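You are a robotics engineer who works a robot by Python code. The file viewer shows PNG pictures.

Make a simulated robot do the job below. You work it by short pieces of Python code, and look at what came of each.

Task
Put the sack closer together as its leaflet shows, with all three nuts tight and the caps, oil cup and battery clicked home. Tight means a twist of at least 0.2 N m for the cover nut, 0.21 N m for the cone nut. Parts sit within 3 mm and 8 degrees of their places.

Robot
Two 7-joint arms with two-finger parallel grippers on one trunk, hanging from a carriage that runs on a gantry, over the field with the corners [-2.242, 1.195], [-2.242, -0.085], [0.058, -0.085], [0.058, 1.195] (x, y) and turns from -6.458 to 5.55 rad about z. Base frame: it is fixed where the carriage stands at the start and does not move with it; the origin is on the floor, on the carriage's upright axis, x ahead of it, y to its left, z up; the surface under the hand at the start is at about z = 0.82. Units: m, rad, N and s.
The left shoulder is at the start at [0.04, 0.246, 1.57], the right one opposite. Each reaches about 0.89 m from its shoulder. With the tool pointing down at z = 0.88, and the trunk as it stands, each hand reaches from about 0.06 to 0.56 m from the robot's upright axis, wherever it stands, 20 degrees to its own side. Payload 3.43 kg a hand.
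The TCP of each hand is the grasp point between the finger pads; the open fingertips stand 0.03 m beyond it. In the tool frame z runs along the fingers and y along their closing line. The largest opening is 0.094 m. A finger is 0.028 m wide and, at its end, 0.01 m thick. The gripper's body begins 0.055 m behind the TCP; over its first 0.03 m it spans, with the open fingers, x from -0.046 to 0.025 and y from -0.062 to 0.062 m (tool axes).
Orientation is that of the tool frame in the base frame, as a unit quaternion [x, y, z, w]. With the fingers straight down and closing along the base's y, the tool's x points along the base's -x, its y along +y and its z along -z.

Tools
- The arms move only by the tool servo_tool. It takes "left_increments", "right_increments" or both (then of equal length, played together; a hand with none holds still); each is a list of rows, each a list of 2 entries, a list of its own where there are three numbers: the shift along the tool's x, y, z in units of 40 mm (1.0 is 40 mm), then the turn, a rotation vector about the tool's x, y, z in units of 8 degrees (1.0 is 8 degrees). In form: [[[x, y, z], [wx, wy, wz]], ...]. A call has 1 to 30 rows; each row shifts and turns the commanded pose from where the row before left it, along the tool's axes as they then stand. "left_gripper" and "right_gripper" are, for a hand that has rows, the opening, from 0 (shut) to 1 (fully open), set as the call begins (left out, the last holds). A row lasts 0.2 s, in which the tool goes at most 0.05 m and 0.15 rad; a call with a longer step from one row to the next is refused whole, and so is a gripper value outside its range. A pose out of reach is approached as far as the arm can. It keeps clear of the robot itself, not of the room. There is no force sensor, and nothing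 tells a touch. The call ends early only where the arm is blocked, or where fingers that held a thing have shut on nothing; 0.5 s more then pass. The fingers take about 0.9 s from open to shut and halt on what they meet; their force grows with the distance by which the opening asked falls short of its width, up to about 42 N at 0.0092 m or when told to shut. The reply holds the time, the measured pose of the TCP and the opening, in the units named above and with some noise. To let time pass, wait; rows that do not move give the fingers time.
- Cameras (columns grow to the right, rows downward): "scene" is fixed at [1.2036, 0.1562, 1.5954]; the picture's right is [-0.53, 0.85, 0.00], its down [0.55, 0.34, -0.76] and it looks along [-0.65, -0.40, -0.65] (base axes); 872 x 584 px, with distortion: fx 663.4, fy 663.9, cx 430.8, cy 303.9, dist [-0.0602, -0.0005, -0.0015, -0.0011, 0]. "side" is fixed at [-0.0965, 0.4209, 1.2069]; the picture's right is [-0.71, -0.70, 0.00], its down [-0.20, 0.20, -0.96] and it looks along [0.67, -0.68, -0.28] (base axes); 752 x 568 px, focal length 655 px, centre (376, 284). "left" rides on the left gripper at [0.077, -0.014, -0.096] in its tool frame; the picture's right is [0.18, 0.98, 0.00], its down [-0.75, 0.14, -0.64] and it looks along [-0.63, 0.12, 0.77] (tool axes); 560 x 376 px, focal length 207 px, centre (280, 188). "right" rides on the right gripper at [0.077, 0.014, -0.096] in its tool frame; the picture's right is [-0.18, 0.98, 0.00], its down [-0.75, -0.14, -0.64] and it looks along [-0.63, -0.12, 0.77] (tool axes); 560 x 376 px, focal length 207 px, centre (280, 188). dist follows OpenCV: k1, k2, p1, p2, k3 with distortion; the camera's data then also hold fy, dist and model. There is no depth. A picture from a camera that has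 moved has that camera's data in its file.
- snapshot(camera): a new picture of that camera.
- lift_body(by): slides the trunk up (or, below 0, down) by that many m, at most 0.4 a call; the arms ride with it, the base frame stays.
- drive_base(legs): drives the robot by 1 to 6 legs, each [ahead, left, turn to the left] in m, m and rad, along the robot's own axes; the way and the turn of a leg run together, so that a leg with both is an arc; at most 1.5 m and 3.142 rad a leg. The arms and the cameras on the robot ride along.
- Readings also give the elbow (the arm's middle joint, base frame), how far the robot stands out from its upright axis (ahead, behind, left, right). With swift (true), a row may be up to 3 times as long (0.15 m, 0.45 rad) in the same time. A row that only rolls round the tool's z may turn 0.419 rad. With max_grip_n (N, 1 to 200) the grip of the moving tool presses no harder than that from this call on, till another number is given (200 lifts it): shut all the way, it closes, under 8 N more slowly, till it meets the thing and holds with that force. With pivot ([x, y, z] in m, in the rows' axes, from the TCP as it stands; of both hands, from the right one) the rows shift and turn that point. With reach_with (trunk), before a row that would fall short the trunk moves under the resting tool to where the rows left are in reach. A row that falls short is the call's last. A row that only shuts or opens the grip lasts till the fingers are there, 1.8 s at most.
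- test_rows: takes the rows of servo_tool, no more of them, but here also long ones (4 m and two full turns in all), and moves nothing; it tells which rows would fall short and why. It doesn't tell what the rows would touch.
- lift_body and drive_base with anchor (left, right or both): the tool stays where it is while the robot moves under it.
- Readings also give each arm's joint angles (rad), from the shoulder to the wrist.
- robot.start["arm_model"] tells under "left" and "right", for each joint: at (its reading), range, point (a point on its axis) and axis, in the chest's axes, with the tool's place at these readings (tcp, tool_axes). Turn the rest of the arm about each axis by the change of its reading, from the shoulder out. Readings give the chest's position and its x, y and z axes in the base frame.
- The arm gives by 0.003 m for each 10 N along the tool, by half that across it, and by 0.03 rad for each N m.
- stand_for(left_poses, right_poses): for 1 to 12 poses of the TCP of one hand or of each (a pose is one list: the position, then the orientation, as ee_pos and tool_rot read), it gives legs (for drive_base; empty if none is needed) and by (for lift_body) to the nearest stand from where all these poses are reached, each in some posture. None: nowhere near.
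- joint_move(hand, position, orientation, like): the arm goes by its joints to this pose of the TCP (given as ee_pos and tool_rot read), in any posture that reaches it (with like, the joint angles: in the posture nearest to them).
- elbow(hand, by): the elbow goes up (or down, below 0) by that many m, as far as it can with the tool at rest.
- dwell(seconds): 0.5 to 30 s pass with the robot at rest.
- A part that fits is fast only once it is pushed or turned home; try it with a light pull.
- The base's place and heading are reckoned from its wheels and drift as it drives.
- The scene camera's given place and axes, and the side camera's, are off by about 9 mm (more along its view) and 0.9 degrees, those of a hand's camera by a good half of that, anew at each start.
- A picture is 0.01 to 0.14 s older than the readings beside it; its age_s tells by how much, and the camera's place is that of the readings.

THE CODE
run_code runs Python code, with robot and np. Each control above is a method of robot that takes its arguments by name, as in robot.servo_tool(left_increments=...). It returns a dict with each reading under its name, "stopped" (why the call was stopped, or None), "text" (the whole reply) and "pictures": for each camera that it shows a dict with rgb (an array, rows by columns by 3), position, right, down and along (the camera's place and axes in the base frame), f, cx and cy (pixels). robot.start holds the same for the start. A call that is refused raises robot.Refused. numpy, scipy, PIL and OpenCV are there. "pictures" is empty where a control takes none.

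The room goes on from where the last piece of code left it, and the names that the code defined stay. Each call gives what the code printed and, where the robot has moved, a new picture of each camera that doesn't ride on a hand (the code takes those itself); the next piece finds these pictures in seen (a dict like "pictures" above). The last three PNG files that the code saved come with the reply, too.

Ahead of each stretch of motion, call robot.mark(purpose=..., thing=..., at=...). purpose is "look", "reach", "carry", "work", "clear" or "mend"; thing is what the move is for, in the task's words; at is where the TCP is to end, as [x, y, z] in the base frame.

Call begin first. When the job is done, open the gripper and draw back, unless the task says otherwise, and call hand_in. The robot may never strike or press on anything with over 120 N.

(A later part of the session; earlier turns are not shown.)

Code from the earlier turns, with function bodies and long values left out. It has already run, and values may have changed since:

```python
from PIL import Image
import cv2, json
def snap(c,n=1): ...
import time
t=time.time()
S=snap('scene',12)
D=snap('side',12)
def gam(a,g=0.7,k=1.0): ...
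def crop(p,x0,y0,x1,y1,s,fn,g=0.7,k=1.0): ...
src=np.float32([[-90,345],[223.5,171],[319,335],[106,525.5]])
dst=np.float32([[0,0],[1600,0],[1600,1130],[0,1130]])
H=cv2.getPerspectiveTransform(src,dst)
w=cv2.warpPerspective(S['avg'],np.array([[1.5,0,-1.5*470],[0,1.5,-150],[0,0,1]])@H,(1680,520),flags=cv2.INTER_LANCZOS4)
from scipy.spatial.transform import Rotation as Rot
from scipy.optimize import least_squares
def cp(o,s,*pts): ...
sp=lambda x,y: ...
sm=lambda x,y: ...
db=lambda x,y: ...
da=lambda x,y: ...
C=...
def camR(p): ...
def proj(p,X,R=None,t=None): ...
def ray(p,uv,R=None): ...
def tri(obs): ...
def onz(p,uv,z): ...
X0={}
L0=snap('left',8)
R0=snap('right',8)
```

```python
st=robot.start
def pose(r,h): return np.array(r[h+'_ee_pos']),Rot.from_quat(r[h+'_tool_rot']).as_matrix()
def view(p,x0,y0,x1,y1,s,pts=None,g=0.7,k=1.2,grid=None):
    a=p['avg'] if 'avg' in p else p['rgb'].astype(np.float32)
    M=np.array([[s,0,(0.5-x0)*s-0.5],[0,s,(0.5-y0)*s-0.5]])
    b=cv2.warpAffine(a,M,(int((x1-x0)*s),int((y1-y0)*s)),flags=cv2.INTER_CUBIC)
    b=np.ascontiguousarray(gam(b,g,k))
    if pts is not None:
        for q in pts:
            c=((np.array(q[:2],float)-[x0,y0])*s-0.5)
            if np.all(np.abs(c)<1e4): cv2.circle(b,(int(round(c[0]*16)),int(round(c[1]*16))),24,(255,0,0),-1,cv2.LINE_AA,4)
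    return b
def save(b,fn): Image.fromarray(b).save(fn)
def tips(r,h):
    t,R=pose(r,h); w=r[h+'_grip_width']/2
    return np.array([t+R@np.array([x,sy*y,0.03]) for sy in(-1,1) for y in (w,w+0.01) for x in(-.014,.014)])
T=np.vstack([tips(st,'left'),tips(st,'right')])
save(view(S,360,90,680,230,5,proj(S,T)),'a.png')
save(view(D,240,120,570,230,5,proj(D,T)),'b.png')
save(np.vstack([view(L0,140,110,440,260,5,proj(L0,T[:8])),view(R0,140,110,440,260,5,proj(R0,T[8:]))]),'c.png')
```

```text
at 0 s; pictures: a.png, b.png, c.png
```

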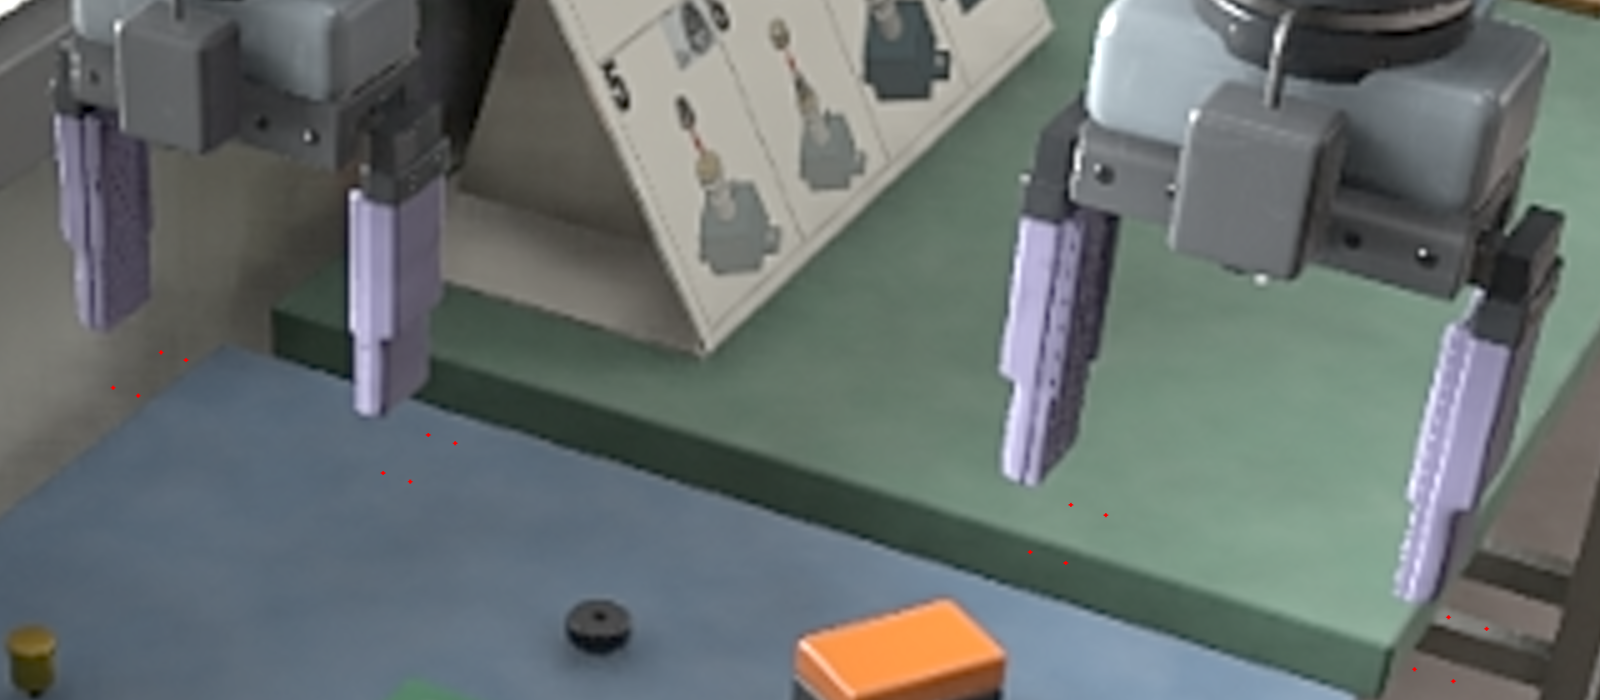

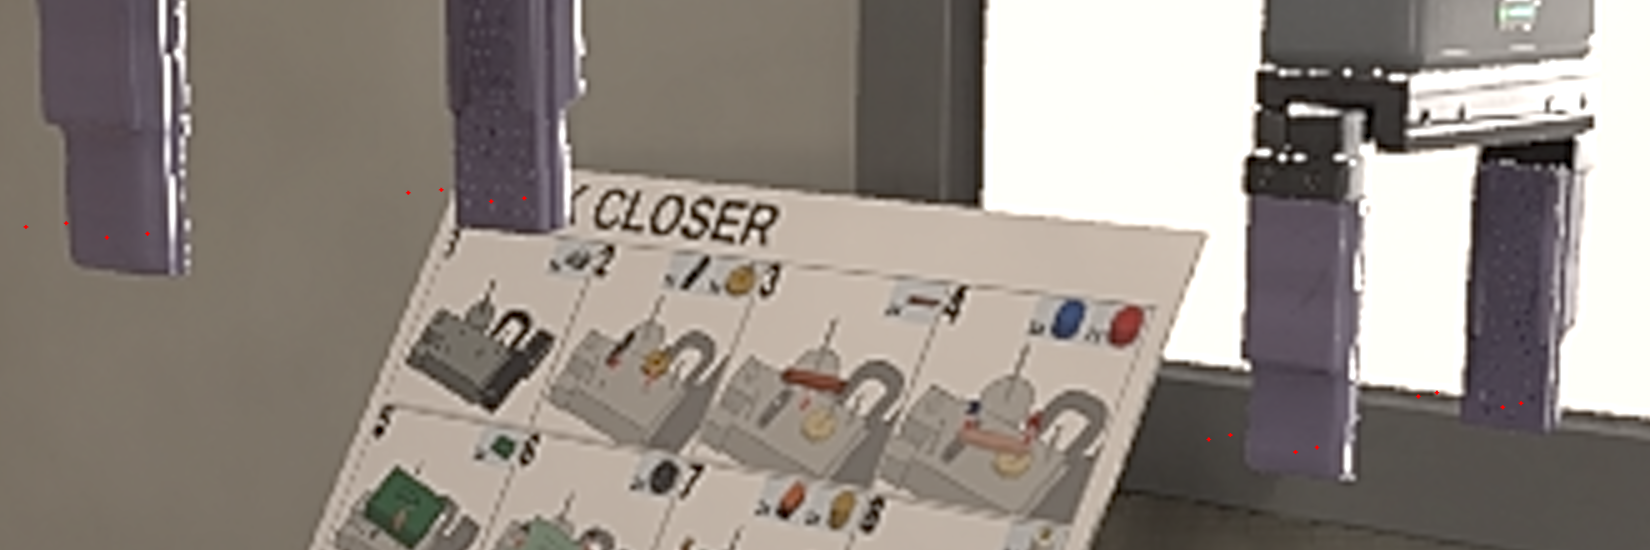

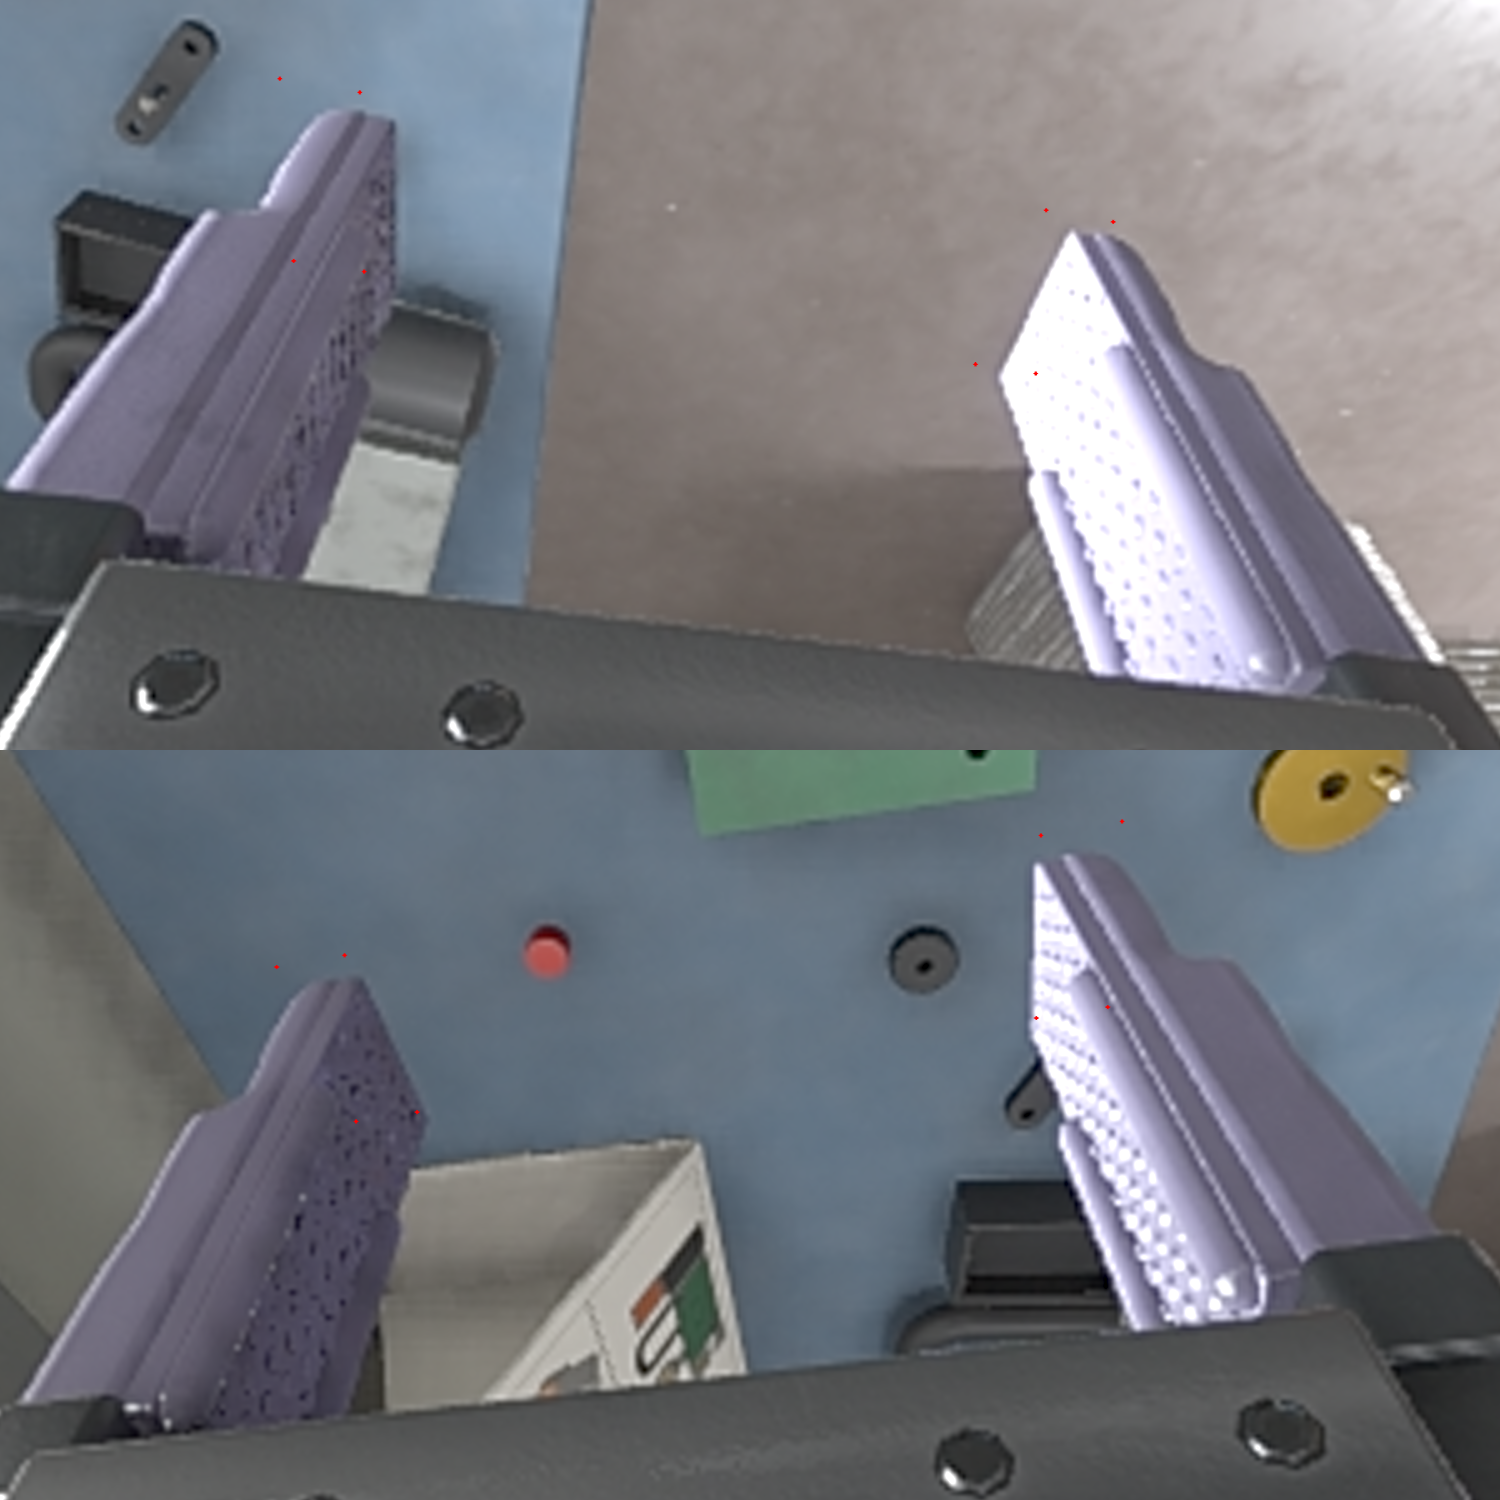

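```python
for i in range(4):
    r=robot.snapshot(camera='left'); p=r['pictures']['left']; print(p['position'],p['right'],p['along'])
print({k:v for k,v in r.items() if k!='pictures'})
for h in ['left','right']:
    p=st['pictures'][h]; t,R=pose(st,h)
    print(h,R.T@(p['position']-t),(R.T@camR(p)).T)
print([m for m in dir(robot) if not m.startswith('_')])
try:
    print(robot.test_rows(left_increments=[[[0,0,0],[0,0,0]]]))
except Exception as e: print(e)
```

```text
[ 0.3857 -0.0416  1.2609] [-0.1845  0.9828  0.0018] [ 0.6319  0.1201 -0.7657]
[ 0.3857 -0.0416  1.2609] [-0.1845  0.9828  0.0018] [ 0.6319  0.1201 -0.7657]
[ 0.3857 -0.0416  1.2609] [-0.1845  0.9828  0.0018] [ 0.6319  0.1201 -0.7657]
[ 0.3857 -0.0416  1.2609] [-0.1845  0.9828  0.0018] [ 0.6319  0.1201 -0.7657]
{'stopped': None, 'text': 'taken', 'taken': ''}
left [ 0.0776 -0.0142 -0.0969] [[ 0.1846  0.9828  0.0002]
 [-0.7527  0.1415 -0.643 ]
 [-0.6319  0.1185  0.7659]]
right [ 0.0758  0.0143 -0.0957] [[-0.1837  0.983  -0.0008]
 [-0.7538 -0.1414 -0.6417]
 [-0.6309 -0.1173  0.767 ]]
['Refused', 'start']
{'stopped': None, 'text': 'every row is in reach', 'every row is in reach': '', 'pictures': {}}
at 0 s; pictures: scene, side
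```

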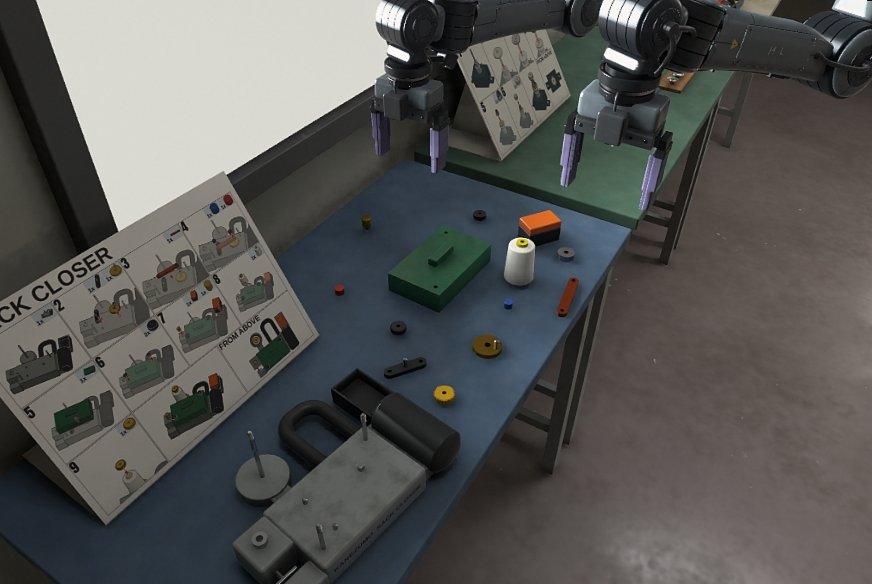

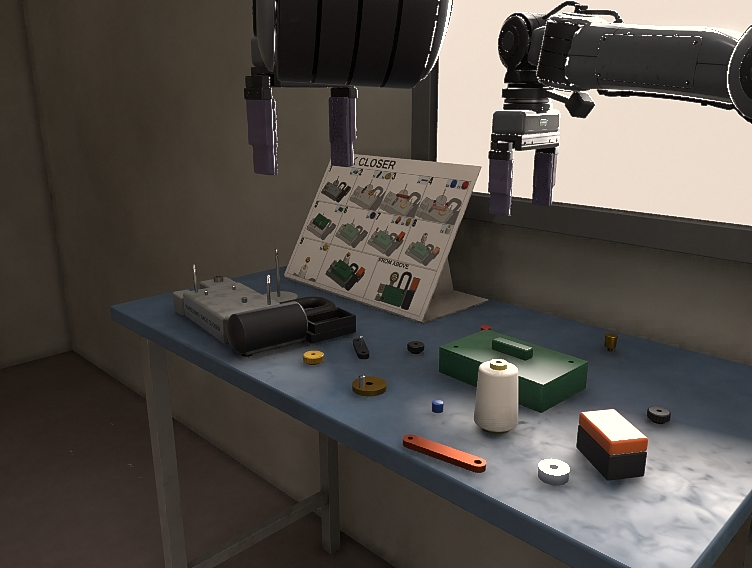

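```python
la=lambda x,y:np.array([x/5,y/5]); rb=lambda x,y:np.array([130+x/4,y/4])
obsL={'blue':la(994,32),'red':la(237,295),'nutA':la(680,462),'covh_near':la(617,189),'cov3':la(690,265),'cov4':la(321,174),'cov3b':la(747,245),'crank':la(1057,411),'rockA':la(891,597),'rockB':la(833,678),'rockpin':la(849,654),'crankpin':la(1092,426),'bay1':la(755,773)}
obsR={'oil':rb(115,194),'blue':rb(1122,183),'red':rb(478,606),'nutA':rb(779,613),'covh_near':rb(822,438),'cov3':rb(867,470),'cov4':rb(602,508),'crank':rb(1106,469),'rockB':rb(861,731),'crankpin':rb(1159,470)}
c5=lambda x,y:np.array([140+x/5,110+y/5])
# finger inner tip corners (sx,sy)
fL={(1,-1):c5(394,120),(1,1):c5(1074,231),(-1,1):c5(1000,379),(-1,-1):c5(397,292)}
fR={(1,-1):c5(358,978-750),(-1,-1):c5(428,1125-750),(1,1):c5(1035,862-750),(-1,1):c5(1033,1038-750)}
sa=lambda x,y:np.array([360+x/5,90+y/5]); dbb=lambda x,y:np.array([240+x/5,120+y/5])
# (hand, sx, y offset from the inner face, sy)
fS=[('right',-1,-1,0,sa(104,331)),('right',1,-1,0,sa(151,295)),('right',-1,1,0,sa(353,411)),('left',-1,-1,0,sa(1036,487)),('left',1,-1,0,sa(1077,438)),('left',-1,1,0,sa(1393,594))]
fD=[('left',1,1,0,dbb(190,272)),('left',-1,-1,0,dbb(458,226)),('right',1,1,0,dbb(1356,477)),('right',-1,-1,0,dbb(1461,423))]
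MT={'left':np.array([0.0766,-0.0139,-0.0965]),'right':np.array([0.0766,0.0139,-0.0965])}
def orth(M):
    u,s,vt=np.linalg.svd(M); return u@vt
MR={'left':orth(np.array([[0.1842,0.9829,0],[-0.7532,0.1412,-0.6424],[-0.6314,0.1183,0.7664]]).T),'right':orth(np.array([[-0.1842,0.9829,0],[-0.7532,-0.1412,-0.6424],[-0.6314,-0.1183,0.7664]]).T)}
Rdown=np.diag([-1.,1,-1])
tcp0={'left':np.array([0.4625,-0.0277,1.1641]),'right':np.array([0.4057,-0.3637,1.0852])}
def mkcam(p,R,t):
    q=dict(p); q['position']=np.array(t); q['right'],q['down'],q['along']=R[:,0],R[:,1],R[:,2]; return q
rv=lambda v:Rot.from_rotvec(v).as_matrix()
names=list(C)
def cams(x):
    s=mkcam(S,rv(x[3:6])@camR(S),S['position']+x[0:3]); d=mkcam(D,rv(x[9:12])@camR(D),D['position']+x[6:9])
    l=mkcam(L0,Rdown@rv(x[15:18])@MR['left'],tcp0['left']+Rdown@(MT['left']+x[12:15]))
    r=mkcam(R0,Rdown@rv(x[21:24])@MR['right'],tcp0['right']+Rdown@(MT['right']+x[18:21]))
    return s,d,l,r
def res(x):
    s,d,l,r=cams(x); fw=x[24]; X=dict(zip(names,x[25:].reshape(-1,3))); o=[]
    XX=x[25:].reshape(-1,3)
    o+=list(((proj(s,XX)-np.array([C[k][0] for k in names]))/0.3).ravel())
    o+=list(((proj(d,XX)-np.array([C[k][1] for k in names]))/0.3).ravel())
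    for c,ob in((l,obsL),(r,obsR)):
        for k,uv in ob.items(): o+=list((proj(c,X[k])-uv)/0.3)
    for c,f,h in((l,fL,'left'),(r,fR,'right')):
        for (sx,sy),uv in f.items(): o+=list((proj(c,tcp0[h]+Rdown@[sx*fw,sy*.0469,.03])-uv)/0.6)
    for c,f in((s,fS),(d,fD)):
        for h,sx,sy,_,uv in f: o+=list((proj(c,tcp0[h]+Rdown@[sx*fw,sy*.0469,.03])-uv)/0.6)
    o+=list(x[:24]/np.repeat([.008,.012,.008,.012,.004,.007,.004,.007],3)); o.append((fw-.0137)/.0005)
    for grp in(['cov1','cov2','cov3','cov4','covh_far','covh_near'],['nutA','nutB'],['stud1','stud2'],['stud1b','stud2b'],['linkA','linkB'],['bat1','bat2','bat3','bat4'],['pin1','pin2']):
        z=np.array([X[k][2] for k in grp]); o+=list((z-z.mean())/.0003)
    for a in['stud1','stud2','spin','cov2','cov3']: o+=list((X[a]-X[a+'b'])[:2]/.0003)
    return np.array(o)
x0=np.r_[np.zeros(24),.014,np.array([X0[k] for k in names]).ravel()]
sol=least_squares(res,x0,loss='soft_l1',x_scale=0.001)
xb=sol.x; print(xb[:24].reshape(4,6),xb[24],np.sqrt(np.mean(sol.fun**2)))
X1=dict(zip(names,xb[25:].reshape(-1,3)))
for k in names: print(k,X1[k])
Sc,Dc,Lc,Rc=cams(xb)
for n,uv in dict(tc1=(411,160),tc2=(630,230),te=(400,570),tb=(285,250),tb2=(0,475),lf1=(319,335),lf2=(106,525),lfb=(23,455),g1=(640,217),g2=(415,150),gl=(501,160),gl2=(570,95)).items(): print(n,onz(Sc,uv,0.82))
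print('leaftop',tri([(Sc,(223.5,171.5)),(Dc,(481.5,166.5))]))
```

```text
[[-0.0022 -0.0003 -0.0113  0.009  -0.008  -0.0082]
 [ 0.0043 -0.0034  0.0055  0.0046 -0.0064  0.0107]
 [ 0.0031 -0.0041 -0.0005  0.0033  0.0029  0.0053]
 [ 0.0051  0.0006 -0.0012 -0.0026 -0.008   0.0024]] 0.013843512367999784 0.6512332654544938
oil [ 0.3309 -0.5169  0.8456]
nutB [ 0.1819 -0.3427  0.8338]
covh_far [ 0.3073 -0.3496  0.8593]
covh_near [ 0.4538 -0.2848  0.8593]
cov1 [ 0.2905 -0.3652  0.8593]
cov2 [ 0.295  -0.2593  0.8592]
cov3 [ 0.4701 -0.2671  0.8591]
cov4 [ 0.4656 -0.3743  0.8592]
cov2b [ 0.2949 -0.2594  0.821 ]
cov3b [ 0.4699 -0.2672  0.821 ]
cone [ 0.3169 -0.1914  0.9047]
gray [ 0.2093 -0.1427  0.8323]
linkA [ 0.2765 -0.1003  0.8281]
linkB [ 0.3626 -0.0867  0.8281]
blue [ 0.3946 -0.1738  0.8315]
red [ 0.516  -0.4445  0.8312]
nutA [ 0.5461 -0.3013  0.8337]
crank [ 0.5028 -0.1573  0.8284]
crankpin [ 0.5014 -0.1424  0.843 ]
rockA [ 0.5899 -0.23    0.8281]
rockB [ 0.6335 -0.2601  0.8279]
rockpin [ 0.6113 -0.2446  0.844 ]
ynut [ 0.631  -0.1633  0.8333]
stud1 [ 0.9368 -0.1463  0.9216]
stud1b [ 0.9369 -0.1463  0.8702]
stud2 [ 0.7835 -0.1954  0.9216]
stud2b [ 0.7837 -0.1954  0.8702]
spin [ 0.8869 -0.2909  0.9334]
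spinb [ 0.8871 -0.2909  0.8404]
pin1 [ 0.909  -0.1501  0.8772]
pin2 [ 0.9003 -0.2022  0.8772]
shaft [ 0.8245 -0.1736  0.877 ]
sock [ 0.9696 -0.2133  0.879 ]
bay1 [ 0.6729 -0.2908  0.8534]
bay2 [ 0.7262 -0.2986  0.8536]
bat1 [ 0.1978 -0.2498  0.8654]
bat2 [ 0.1419 -0.2107  0.8653]
bat3 [ 0.1656 -0.1761  0.8654]
bat4 [ 0.2213 -0.2145  0.8652]
tc1 [ 0.05   -0.5924  0.82  ]
tc2 [ 0.0558 -0.0659  0.82  ]
te [ 0.8925 -0.0715  0.82  ]
tb [ 0.4699 -0.6122  0.82  ]
tb2 [ 1.0723 -0.6121  0.82  ]
lf1 [ 0.6208 -0.4093  0.82  ]
lf2 [ 1.042  -0.4242  0.82  ]
lfb [ 1.034  -0.6146  0.82  ]
g1 [-0.0008 -0.0631  0.82  ]
g2 [ 0.0046 -0.6101  0.82  ]
gl [-0.06   -0.4146  0.82  ]
gl2 [-0.4858 -0.4152  0.82  ]
leaftop [ 0.6191 -0.5561  1.0828]
at 0 s; pictures: none, as the robot has not moved
```

```python
AM=st['arm_model']
def rodr(a,t):
    K=np.array([[0,-a[2],a[1]],[a[2],0,-a[0]],[-a[1],a[0],0]]); return np.eye(3)+np.sin(t)*K+(1-np.cos(t))*K@K
def fk0(h,q):
    m=AM[h]; R=np.eye(3); t=np.zeros(3); pts=[];ax=[]
    for i in range(7):
        a=np.array(m['axis'][i]);a/=np.linalg.norm(a); p=np.array(m['point'][i])
        pts.append(R@p+t); ax.append(R@a)
        Ri=rodr(a,q[i]-m['at'][i]); t=t+R@(p-Ri@p); R=R@Ri
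    return R@np.array(m['tcp'])+t,R@np.array(m['tool_axes']).T,np.array(pts),np.array(ax)
for h in ['left','right']:
    o=fk0(h,np.zeros(7)); print(h); [print(a) for a in o]
def Rz(a): return rv([0,0,a])
def RD(deg): return Rz(np.radians(deg))@Rdown
def Q(R): return list(Rot.from_matrix(R).as_quat())
ps=[[0.97,-0.213,0.92]+Q(RD(0)),[0.887,-0.29,1.05]+Q(RD(0)),[0.33,-0.517,0.86]+Q(RD(-90)),[0.18,-0.21,0.86]+Q(RD(-90))]
print(robot.stand_for(left_poses=ps)['text'])
print(robot.stand_for(left_poses=ps[:2])['text'])
print(robot.stand_for(right_poses=ps[:2])['text'])
```

```text
left
[ 0.0401  0.2462 -0.8899]
[[-1.      0.0001 -0.    ]
 [ 0.0001  1.     -0.    ]
 [ 0.     -0.     -1.    ]]
[[ 0.04    0.1732  0.    ]
 [ 0.04    0.2462  0.    ]
 [ 0.04    0.2461 -0.1016]
 [ 0.0713  0.2462 -0.3387]
 [ 0.0399  0.2462 -0.6218]
 [ 0.04    0.2462 -0.6999]
 [ 0.04    0.2462 -0.7549]]
[[ 0.     -1.      0.    ]
 [ 1.      0.      0.    ]
 [-0.     -0.      1.    ]
 [ 0.0001 -1.      0.    ]
 [ 1.      0.0001  0.    ]
 [-0.     -1.     -0.    ]
 [ 0.      0.      1.    ]]
right
[ 0.0402 -0.2462 -0.89  ]
[[-1.      0.0001  0.0001]
 [ 0.0001  1.     -0.0001]
 [-0.0001 -0.0001 -1.    ]]
[[ 0.04   -0.1732  0.    ]
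 [ 0.04   -0.2462  0.    ]
 [ 0.04   -0.2462 -0.1016]
 [ 0.0712 -0.2462 -0.3388]
 [ 0.04   -0.2462 -0.6219]
 [ 0.0401 -0.2462 -0.7   ]
 [ 0.0401 -0.2462 -0.755 ]]
[[ 0.     -1.      0.    ]
 [-1.      0.      0.0001]
 [-0.0001 -0.     -1.    ]
 [-0.0001 -1.      0.    ]
 [-1.      0.0001 -0.    ]
 [-0.0001 -1.      0.    ]
 [ 0.0001 -0.0001 -1.    ]]
legs: None
by: None
legs: None
by: None
legs: None
by: None
at 0 s; pictures: scene, side
```

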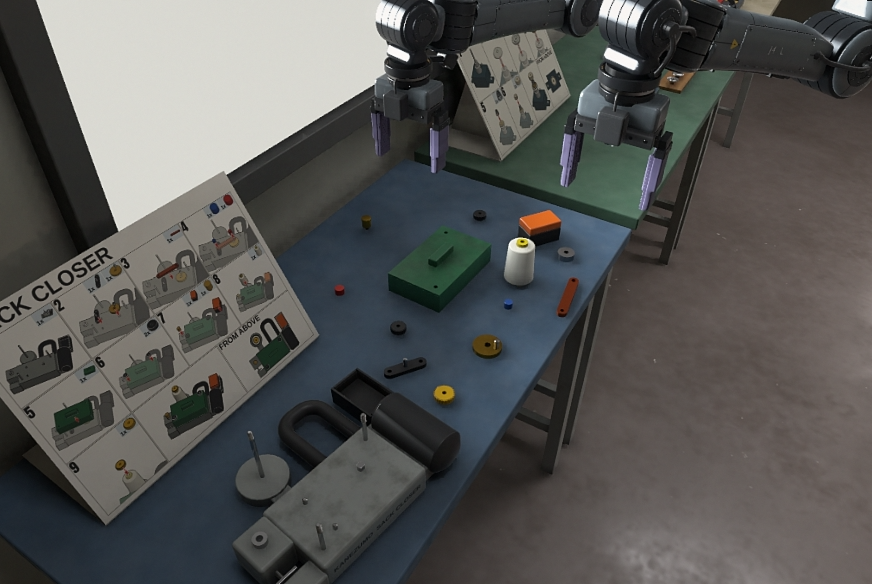

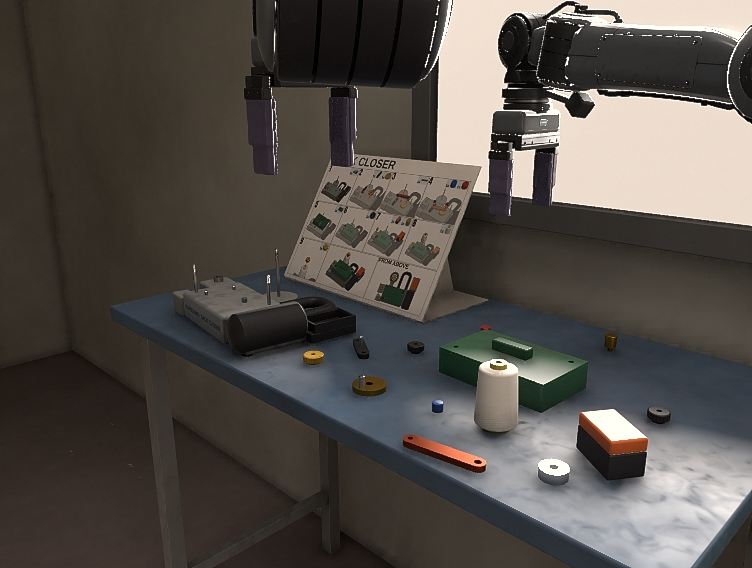

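```python
for x in [0.6,0.7,0.78,0.83,0.87,0.9,0.94,0.97]:
    for h in ['left','right']:
        r=robot.stand_for(**{h+'_poses':[[x,-0.2,0.92]+Q(RD(0))]}); print(x,h,r['text'].replace('\n',' '))
```

```text
0.6 left legs: [[0.0582, -0.0815, 0.0], [0.0, 0.0, -0.262]] by: -0.4
0.6 right legs: [[0.0582, 0.0, 0.0]] by: -0.2
0.7 left legs: [[0.0582, 0.0, 0.0], [0.0, 0.0, -1.047]] by: -0.2
0.7 right legs: [[0.0582, 0.0, 0.0], [0.0, 0.0, 0.262]] by: -0.3
0.78 left legs: [[0.0582, -0.0815, 0.0], [0.0, 0.0, -1.047]] by: -0.3
0.78 right legs: [[0.0582, 0.0, 0.0], [0.0, 0.0, 0.524]] by: -0.4
0.83 left legs: [[0.0582, -0.0815, 0.0], [0.0, 0.0, -1.047]] by: -0.4
0.83 right legs: [[0.0582, -0.0815, 0.0], [0.0, 0.0, 1.047]] by: -0.3
0.87 left legs: [[0.0582, -0.0815, 0.0], [0.0, 0.0, -1.571]] by: -0.4
0.87 right legs: [[0.0582, -0.0815, 0.0], [0.0, 0.0, 1.047]] by: -0.4
0.9 left legs: [[0.0582, -0.0815, 0.0], [0.0, 0.0, -1.571]] by: -0.4
0.9 right legs: [[0.0582, -0.0815, 0.0], [0.0, 0.0, 1.047]] by: -0.4
0.94 left legs: [[0.0582, -0.0815, 0.0], [0.0, 0.0, -1.571]] by: -0.4
0.94 right legs: [[0.0582, -0.0815, 0.0], [0.0, 0.0, 1.047]] by: -0.4
0.97 left legs: None by: None
0.97 right legs: None by: None
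at 0 s; pictures: scene, side
```

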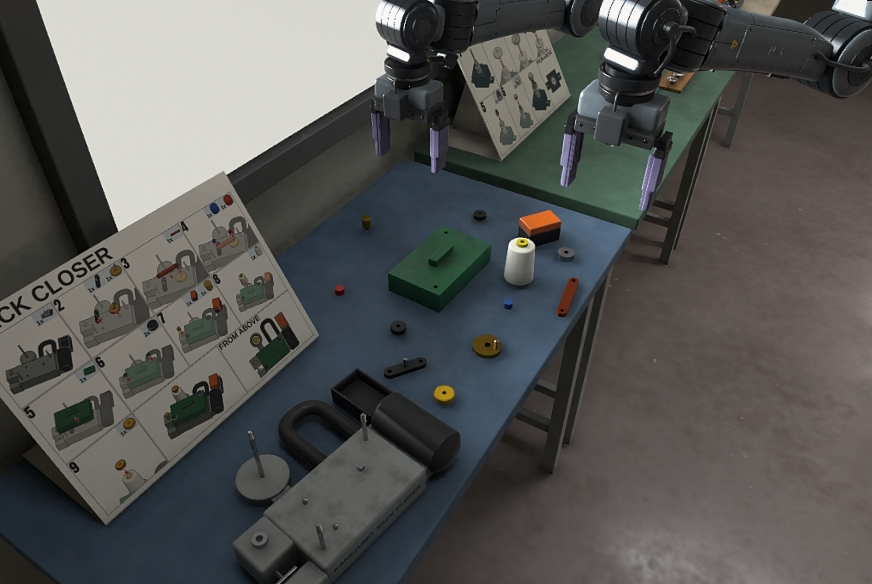

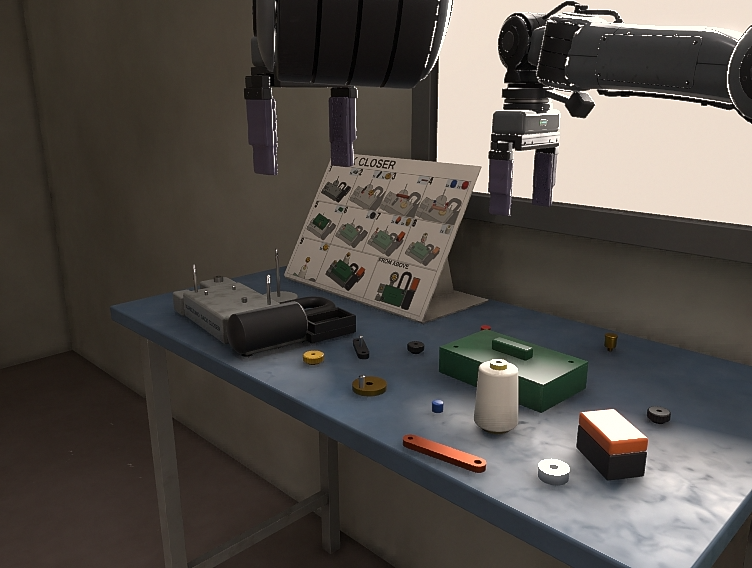

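```python
def ik(h,t,R,q0,qref=None,it=200):
    q=np.array(q0,float); rg=np.array(AM[h]['range']); qref=q.copy() if qref is None else np.array(qref)
    def f(q):
        p,Rr,_,_=fk0(h,q)
        m=np.minimum(q-rg[:,0],rg[:,1]-q)
        return np.r_[(p-t)*1000,Rot.from_matrix(Rr@R.T).as_rotvec()*300,0.2*(q-qref)[:6],0.5*q[4],5*np.maximum(0,0.2-m)]
    s=least_squares(f,np.clip(q,rg[:,0]+1e-3,rg[:,1]-1e-3),bounds=(rg[:,0],rg[:,1]))
    return s.x,np.linalg.norm(s.fun[:6])
def ikw(stand,t,psi,q0=None):
    c=np.array([stand[0],stand[1],stand[3]]);Rc=Rz(stand[2])
    tl=Rc.T@(np.array(t)-c); az=np.arctan2(tl[1]-.246,tl[0]+.1)
    q0=[0.2,0.4,az,1.4,0,-1.5,0] if q0 is None else q0
    q,e=ik('left',tl,Rc.T@RD(psi),q0,qref=[0.2,0.3,az,1.4,0,-1.5,0]); return q,e,c+Rc@fk0('left',q)[2][3]
keys={'rock':([.611,-.245,.851],-35),'rockP':([.905,-.176,.901],-99),'rockH':([.905,-.176,.97],-99),'crank':([.503,-.157,.851],-85),'crankP':([.8245,-.174,.901],65),'link':([.32,-.093,.851],9),'linkH':([.34,-.093,.93],9),'carry':([.65,-.17,.975],0),'blue':([.395,-.174,.851],0),'red':([.516,-.4445,.851],-30),'cover':([.38,-.317,.89],-2),'coverH':([.7,-.2,1.0],-9),'coverH2':([.86,-.17,1.0],-9),'nutB':([.182,-.343,.852],-90),'stud1':([.937,-.146,.942],0),'bat':([.182,-.213,.877],-35),'batH':([.182,-.25,.96],-35),'batP':([.7,-.25,.89],-99),'oil':([.331,-.517,.86],-60),'cone':([.317,-.191,.9],0),'coneH':([.887,-.29,1.02],0),'ynutP':([.887,-.29,.957],0)}
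for stand in ([0.056,-0.07,-1.43,1.39],):
    for k,(t,ps) in keys.items():
        q,e,el=ikw(stand,t,ps); print(k,np.round(q,2),round(e,2),np.round(el,2))
for z in(1.2,1.23,1.26):
    print(z,ikw([0.056,-0.07,-1.43,z],[.9696,-.2133,.912],0))
# window lines
def yz(p,a,b):
    o=[]
    for uv in(a,b):
        d=ray(p,uv); o.append(d[1:]/np.linalg.norm(d[1:]))
    return p['position'][1:],np.mean(o,0),o
a=yz(Sc,(228,172),(372,90)); b=yz(Dc,(475,191),(745,221)); print(a,b)
s=np.linalg.solve(np.array([a[1],-b[1]]).T,b[0]-a[0]); print(a[0]+s[0]*a[1])
```

```text
rock [-0.08 -0.1   0.92  1.76  0.01 -1.63 -0.11] 0.0 [ 0.29 -0.07  1.05]
rockP [ 0.27  0.7   1.16  0.72  0.   -1.46 -1.56] 0.0 [ 0.55 -0.12  1.16]
rockH [ 0.26  0.67  1.17  0.96  0.   -1.67 -1.56] 0.0 [ 0.55 -0.12  1.15]
crank [-0.36 -0.25  0.62  2.01  1.19 -1.59 -1.91] 0.01 [0.23 0.01 1.07]
crankP [ 0.14  0.39  1.21  1.23  0.01 -1.65  1.32] 0.0 [ 0.47 -0.11  1.09]
link [-1.12 -0.22  0.15  2.28 -0.1  -1.14  1.41] 0.02 [0.2  0.2  1.22]
linkH [-0.92 -0.4   0.04  2.5   1.43 -1.36 -0.19] 0.52 [0.14 0.13 1.18]
carry [-0.02 -0.05  1.16  2.03  0.   -1.98  0.27] 0.02 [ 0.32 -0.08  1.05]
blue [-0.67 -0.39  0.33  2.19  0.55 -1.41  0.38] 0.07 [0.16 0.08 1.12]
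red [ 0.09  0.03  0.37  1.52  0.   -1.62  0.53] 0.0 [ 0.34 -0.13  1.06]
cover [-0.41 -0.06  0.14  2.11  0.01 -1.69  1.23] 0.0 [0.27 0.03 1.07]
coverH [ 0.05  0.11  1.12  1.89  0.   -2.01  0.15] 5.26 [ 0.38 -0.1   1.06]
coverH2 [ 0.19  0.53  1.21  1.29  0.   -1.85  0.01] 0.0 [ 0.51 -0.11  1.12]
nutB [-0.25  0.16 -0.55  1.91 -0.   -1.62  0.43] 0.0 [ 0.33 -0.01  1.06]
stud1 [ 0.29  0.83  1.19  0.62  0.   -1.48  0.11] 0.0 [ 0.58 -0.11  1.19]
bat [-0.44  0.47 -0.76  2.21 -0.   -1.57  1.69] 0.0 [0.42 0.06 1.1 ]
batH [-0.39  0.35 -0.69  2.37  0.01 -1.85  1.57] 0.01 [0.39 0.04 1.08]
batP [ 0.06  0.1   1.01  1.61  0.01 -1.72 -1.32] 0.0 [ 0.37 -0.1   1.06]
oil [ 0.15 -0.01 -0.08  1.49  0.   -1.63  0.47] 0.0 [ 0.31 -0.16  1.06]
cone [-0.88  0.04 -0.03  2.37  0.02 -1.49  1.46] 0.0 [0.28 0.16 1.15]
coneH [ 0.44  0.66  0.92  0.99  0.   -1.77  0.35] 0.0 [ 0.55 -0.17  1.17]
ynutP [ 0.43  0.66  0.93  0.83  0.   -1.6   0.35] 0.0 [ 0.55 -0.16  1.17]
1.2 (array([ 0.5939,  0.999 ,  0.8951,  0.6232, -0.0056, -1.7289,  0.21  ]), np.float64(0.0007925913651249951), array([ 0.6155, -0.1394,  1.076 ]))
1.23 (array([ 0.5853,  0.9932,  0.9019,  0.5544, -0.0048, -1.6526,  0.2095]), np.float64(0.0009876617084247825), array([ 0.6146, -0.1392,  1.1036]))
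1.26 (array([ 0.6021,  1.0047,  0.8873,  0.444 , -0.0042, -1.5569,  0.209 ]), np.float64(0.0015636364769326789), array([ 0.6164, -0.1396,  1.1383]))
(array([0.1559, 1.5841]), array([-0.8118, -0.5839]), [array([-0.8148, -0.5798]), array([-0.8089, -0.588 ])]) (array([0.4175, 1.2124]), array([-0.9846, -0.1749]), [array([-0.9843, -0.1764]), array([-0.9849, -0.1733])])
[-0.6161  1.0288]
at 0 s; pictures: none, as the robot has not moved
```

```python
from scipy.spatial.transform import Slerp
from scipy.interpolate import PchipInterpolator
def rows_from(p0,poses):
    rows=[];t,R=p0
    for t2,R2 in poses:
        rows.append([(R.T@(t2-t)/0.04).tolist(),(Rot.from_matrix(R.T@R2).as_rotvec()/np.radians(8)).tolist()]); t,R=t2,R2
    return rows
def prof(n,a=0.2):
    u=(np.arange(n)+.5)/n; v=np.minimum(1,np.minimum(u,1-u)/a); return np.cumsum(v)/v.sum()
qa=np.array(AM['right']['at']); qb=np.array([0.45,0.1,0.1,2.38,0,0.25,-0.1])
ch=np.array([0,0,1.57]); ss=prof(30,0.2)
pr=[(ch+fk0('right',qa+(qb-qa)*s)[0],orth(fk0('right',qa+(qb-qa)*s)[1])) for s in ss]
tl=np.array([0.55,-0.12,1.11])
pl=[(tcp0['left']+(tl-tcp0['left'])*s,RD(-20*s)) for s in ss]
rr=rows_from((tcp0['right'],Rdown),pr); rl=rows_from((tcp0['left'],Rdown),pl)
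print(np.array([p[0] for p in pr])[::3], fk0('right',qb)[2])
print(max(np.linalg.norm(r[0])*.04 for r in rr),max(np.linalg.norm(r[1])*np.radians(8) for r in rr))
print(robot.test_rows(left_increments=rl,right_increments=rr)['text'])
```

```text
[[ 0.4081 -0.3641  1.0866]
 [ 0.4439 -0.3697  1.1099]
 [ 0.5133 -0.3782  1.1755]
 [ 0.5729 -0.3811  1.2715]
 [ 0.6053 -0.376   1.3835]
 [ 0.6057 -0.3631  1.501 ]
 [ 0.5734 -0.3438  1.6125]
 [ 0.5117 -0.3202  1.7072]
 [ 0.4303 -0.2958  1.7745]
 [ 0.375  -0.2815  1.801 ]] [[ 0.04   -0.1732  0.    ]
 [ 0.04   -0.2462  0.    ]
 [ 0.084  -0.2563 -0.0911]
 [ 0.2145 -0.2831 -0.2898]
 [ 0.3295 -0.2865 -0.0292]
 [ 0.353  -0.2862  0.0452]
 [ 0.3563 -0.2841  0.1001]]
0.03955875040847744 0.1293547930441358
left hand would fall short: row 9, 10, 11, 12, 13, 14, 15, 16, 17, 18, 19, 20, 21, 22, 23, 24, 25, 26, 27 (row 9: the arm would meet the robot's body; short by 0.005 m and 0.017 rad; the last pose is in reach with the trunk moved by -0.05 m; with reach_with the robot looks for a place from which the rows are in reach)
at 0 s; pictures: scene, side
```

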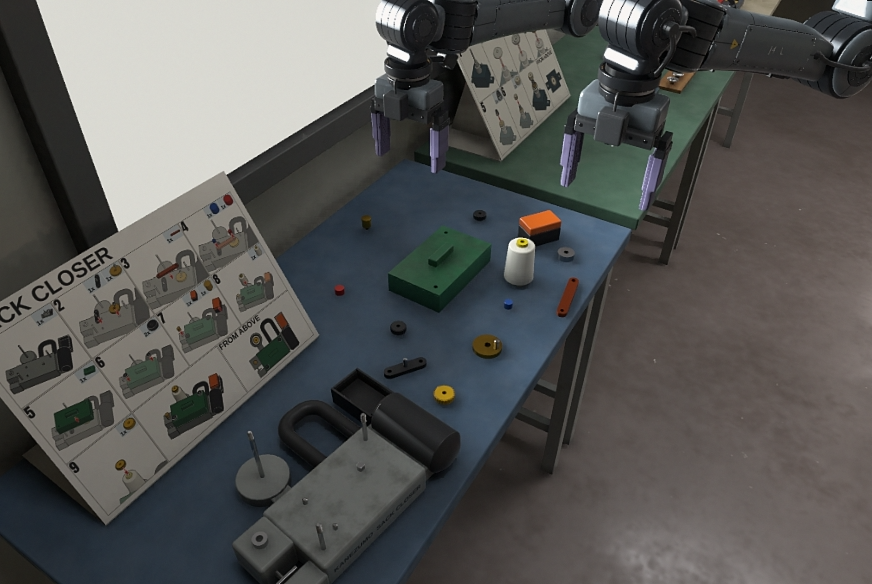

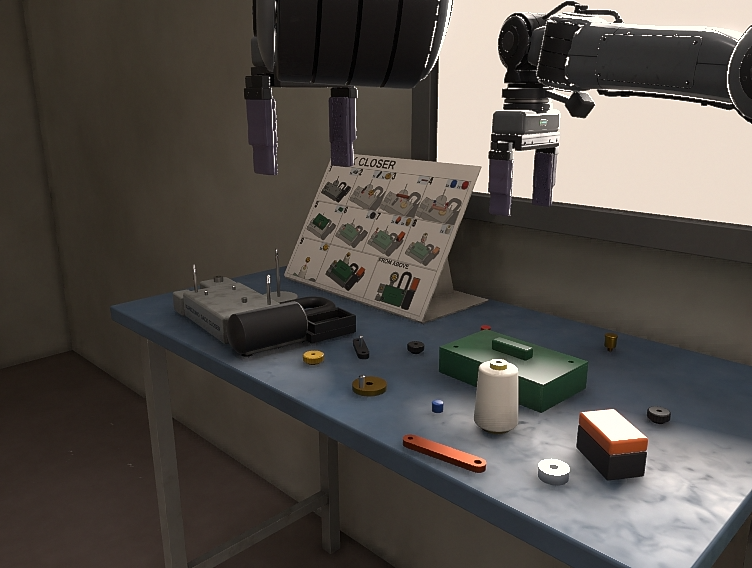

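```python
tl=np.array([0.57,0.0,1.11])
pl=[(tcp0['left']+(tl-tcp0['left'])*s,RD(-17.4*s)) for s in ss]
rl=rows_from((tcp0['left'],Rdown),pl)
t=robot.test_rows(left_increments=rl,right_increments=rr)['text']; print(t)
if 'every row' in t:
    robot.mark(purpose='reach',thing='black lever (step 2), idle hand tucked clear of the wall',at=[0.60,-0.23,0.94])
    r=robot.servo_tool(left_increments=rl,right_increments=rr,left_gripper=0.45)
    print(r['text'],list(r['pictures']))
```

```text
every row is in reach
clock: 6.4
left_ee_pos: [0.5703, -0.0002, 1.111]
left_tool_rot: [0.153, 0.988, -0.001, -0.001]
left_grip_width: 0.0416
left_joint angles: [0.574, -0.248, -0.358, 1.004, 0.003, -1.623, 0.126]
left_elbow: [0.2409, 0.1552, 1.3127]
right_ee_pos: [0.3633, -0.2778, 1.8051]
right_tool_rot: [-0.023, 0.029, -0.118, 0.992]
right_grip_width: 0.0938
right_joint angles: [0.461, 0.01, 0.157, 2.382, -0.11, 0.244, -0.122]
right_elbow: [0.2161, -0.2568, 1.2812]
left joints allow a turn about the tool's z of: [5.585, -0.873]
right joints allow a turn about the tool's z of: [3.142, -2.967]
trunk travel left (down, up): [-0.723, 0.058]
robot x, y, heading: [0.0003, -0.0033, 0.003]
stands out: [0.621, 0.094, 0.316, 0.345]
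chest position: [0.0001, 0.0007, 1.5699]
chest axes: [[1.0, 0.0, 0.0], [0.0, 1.0, 0.0], [0.0, 0.0, 1.0]] []
at 6 s; pictures: scene, side
```

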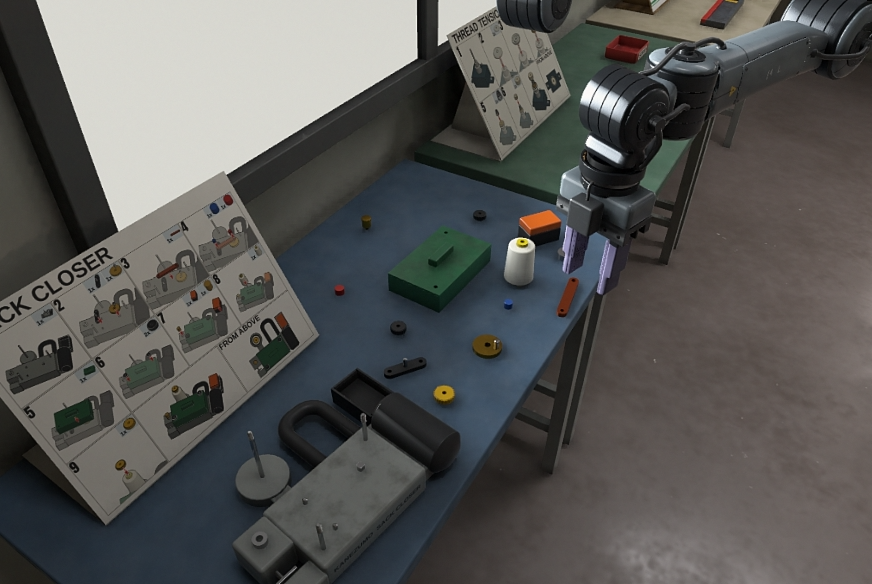

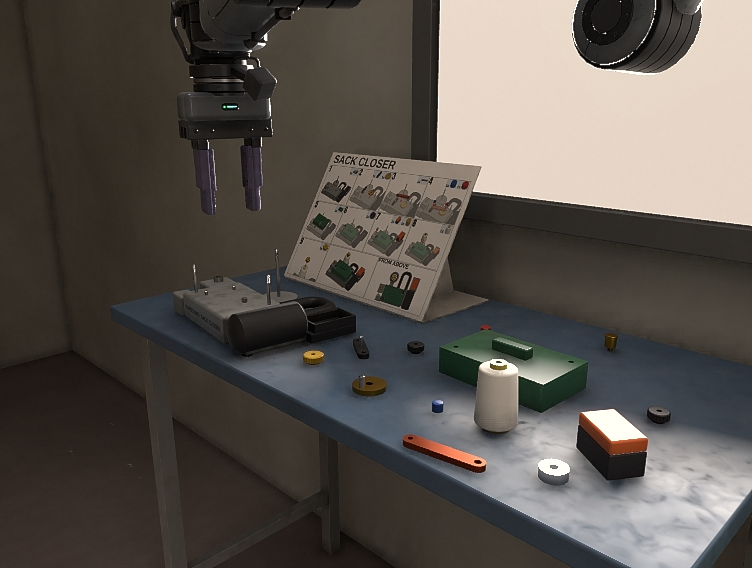

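```python
IM={'L0':L0,'R0':R0}
IM['L1']=snap('left',6); IM['L1']['rd']=r
def leg(d,th,head=0):
    v=Rz(-head-th/2)[:2,:2]@np.array(d)*((th/2)/np.sin(th/2) if abs(th)>1e-6 else 1); return [float(v[0]),float(v[1]),float(th)]
robot.mark(purpose='reach',thing='black lever (step 2)',at=[0.60,-0.23,0.94])
r=robot.drive_base(legs=[leg([0.056,-0.06],-0.3)]); print(r['text'])
```

```text
clock: 8.0
left_ee_pos: [0.6025, -0.2256, 1.1091]
left_tool_rot: [0.296, 0.955, -0.001, -0.001]
left_grip_width: 0.0416
left_joint angles: [0.574, -0.248, -0.36, 1.0, 0.003, -1.621, 0.126]
left_elbow: [0.3339, 0.0186, 1.3121]
right_ee_pos: [0.3224, -0.4324, 1.8056]
right_tool_rot: [-0.018, 0.031, -0.263, 0.964]
right_grip_width: 0.0938
right_joint angles: [0.461, 0.01, 0.159, 2.382, -0.112, 0.246, -0.122]
right_elbow: [0.1916, -0.368, 1.2803]
trunk travel left (down, up): [-0.724, 0.057]
robot x, y, heading: [0.0538, -0.0603, -0.295]
stands out: [0.622, 0.094, 0.316, 0.345]
chest position: [0.0557, -0.0604, 1.5707]
chest axes: [[0.9565, -0.2917, 0.0001], [0.2917, 0.9565, -0.0001], [0.0, 0.0001, 1.0]]
at 8 s; pictures: scene, side
```

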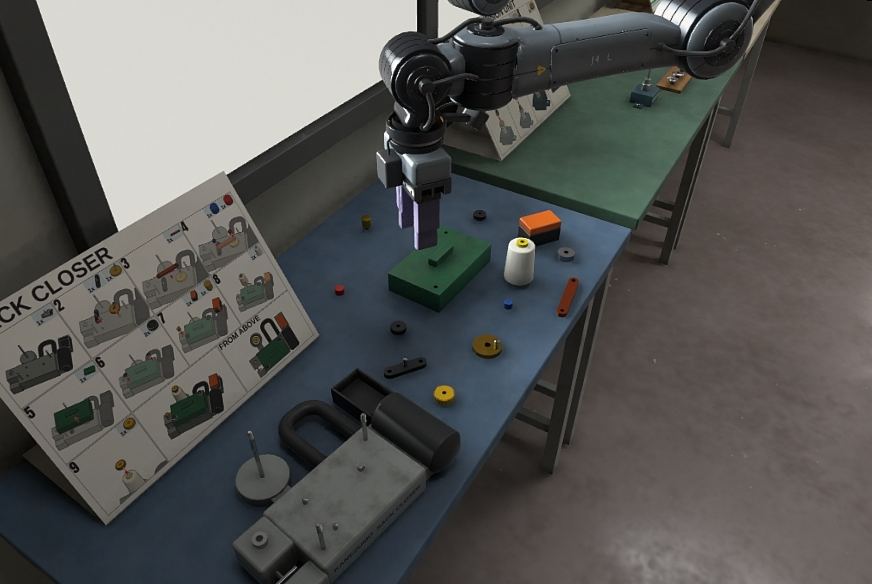

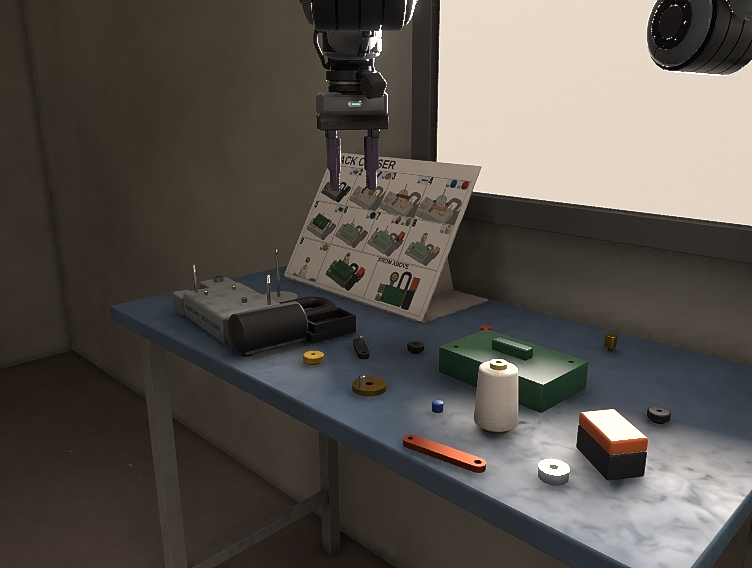

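```python
IM['L2']=snap('left',6); IM['L2']['rd']=r
r=robot.drive_base(legs=[[0,0,-1.11]],anchor='left'); print(r['text'])
save(np.hstack([view(IM['L1'],0,0,560,376,1.5),view(IM['L2'],0,0,560,376,1.5)]),'a.png')
```

```text
clock: 11.6
left_ee_pos: [0.6011, -0.2271, 1.1089]
left_tool_rot: [0.298, 0.954, 0.0, 0.0]
left_grip_width: 0.0416
left_joint angles: [0.326, -0.03, -0.113, 1.44, 0.051, -1.766, 0.105]
left_elbow: [0.3352, 0.0165, 1.2598]
right_ee_pos: [0.1788, -0.501, 1.8061]
right_tool_rot: [-0.013, 0.034, -0.427, 0.904]
right_grip_width: 0.0938
right_joint angles: [0.461, 0.01, 0.157, 2.382, -0.11, 0.246, -0.122]
right_elbow: [0.0783, -0.3926, 1.2815]
trunk travel left (down, up): [-0.724, 0.057]
robot x, y, heading: [0.0562, -0.0635, -0.645]
stands out: [0.583, 0.094, 0.305, 0.345]
chest position: [0.0557, -0.0603, 1.5707]
chest axes: [[0.7995, -0.6007, 0.0], [0.6007, 0.7995, 0.0], [0.0, 0.0, 1.0]]
cut short: leg 1
at 12 s; pictures: scene, side, a.png
```

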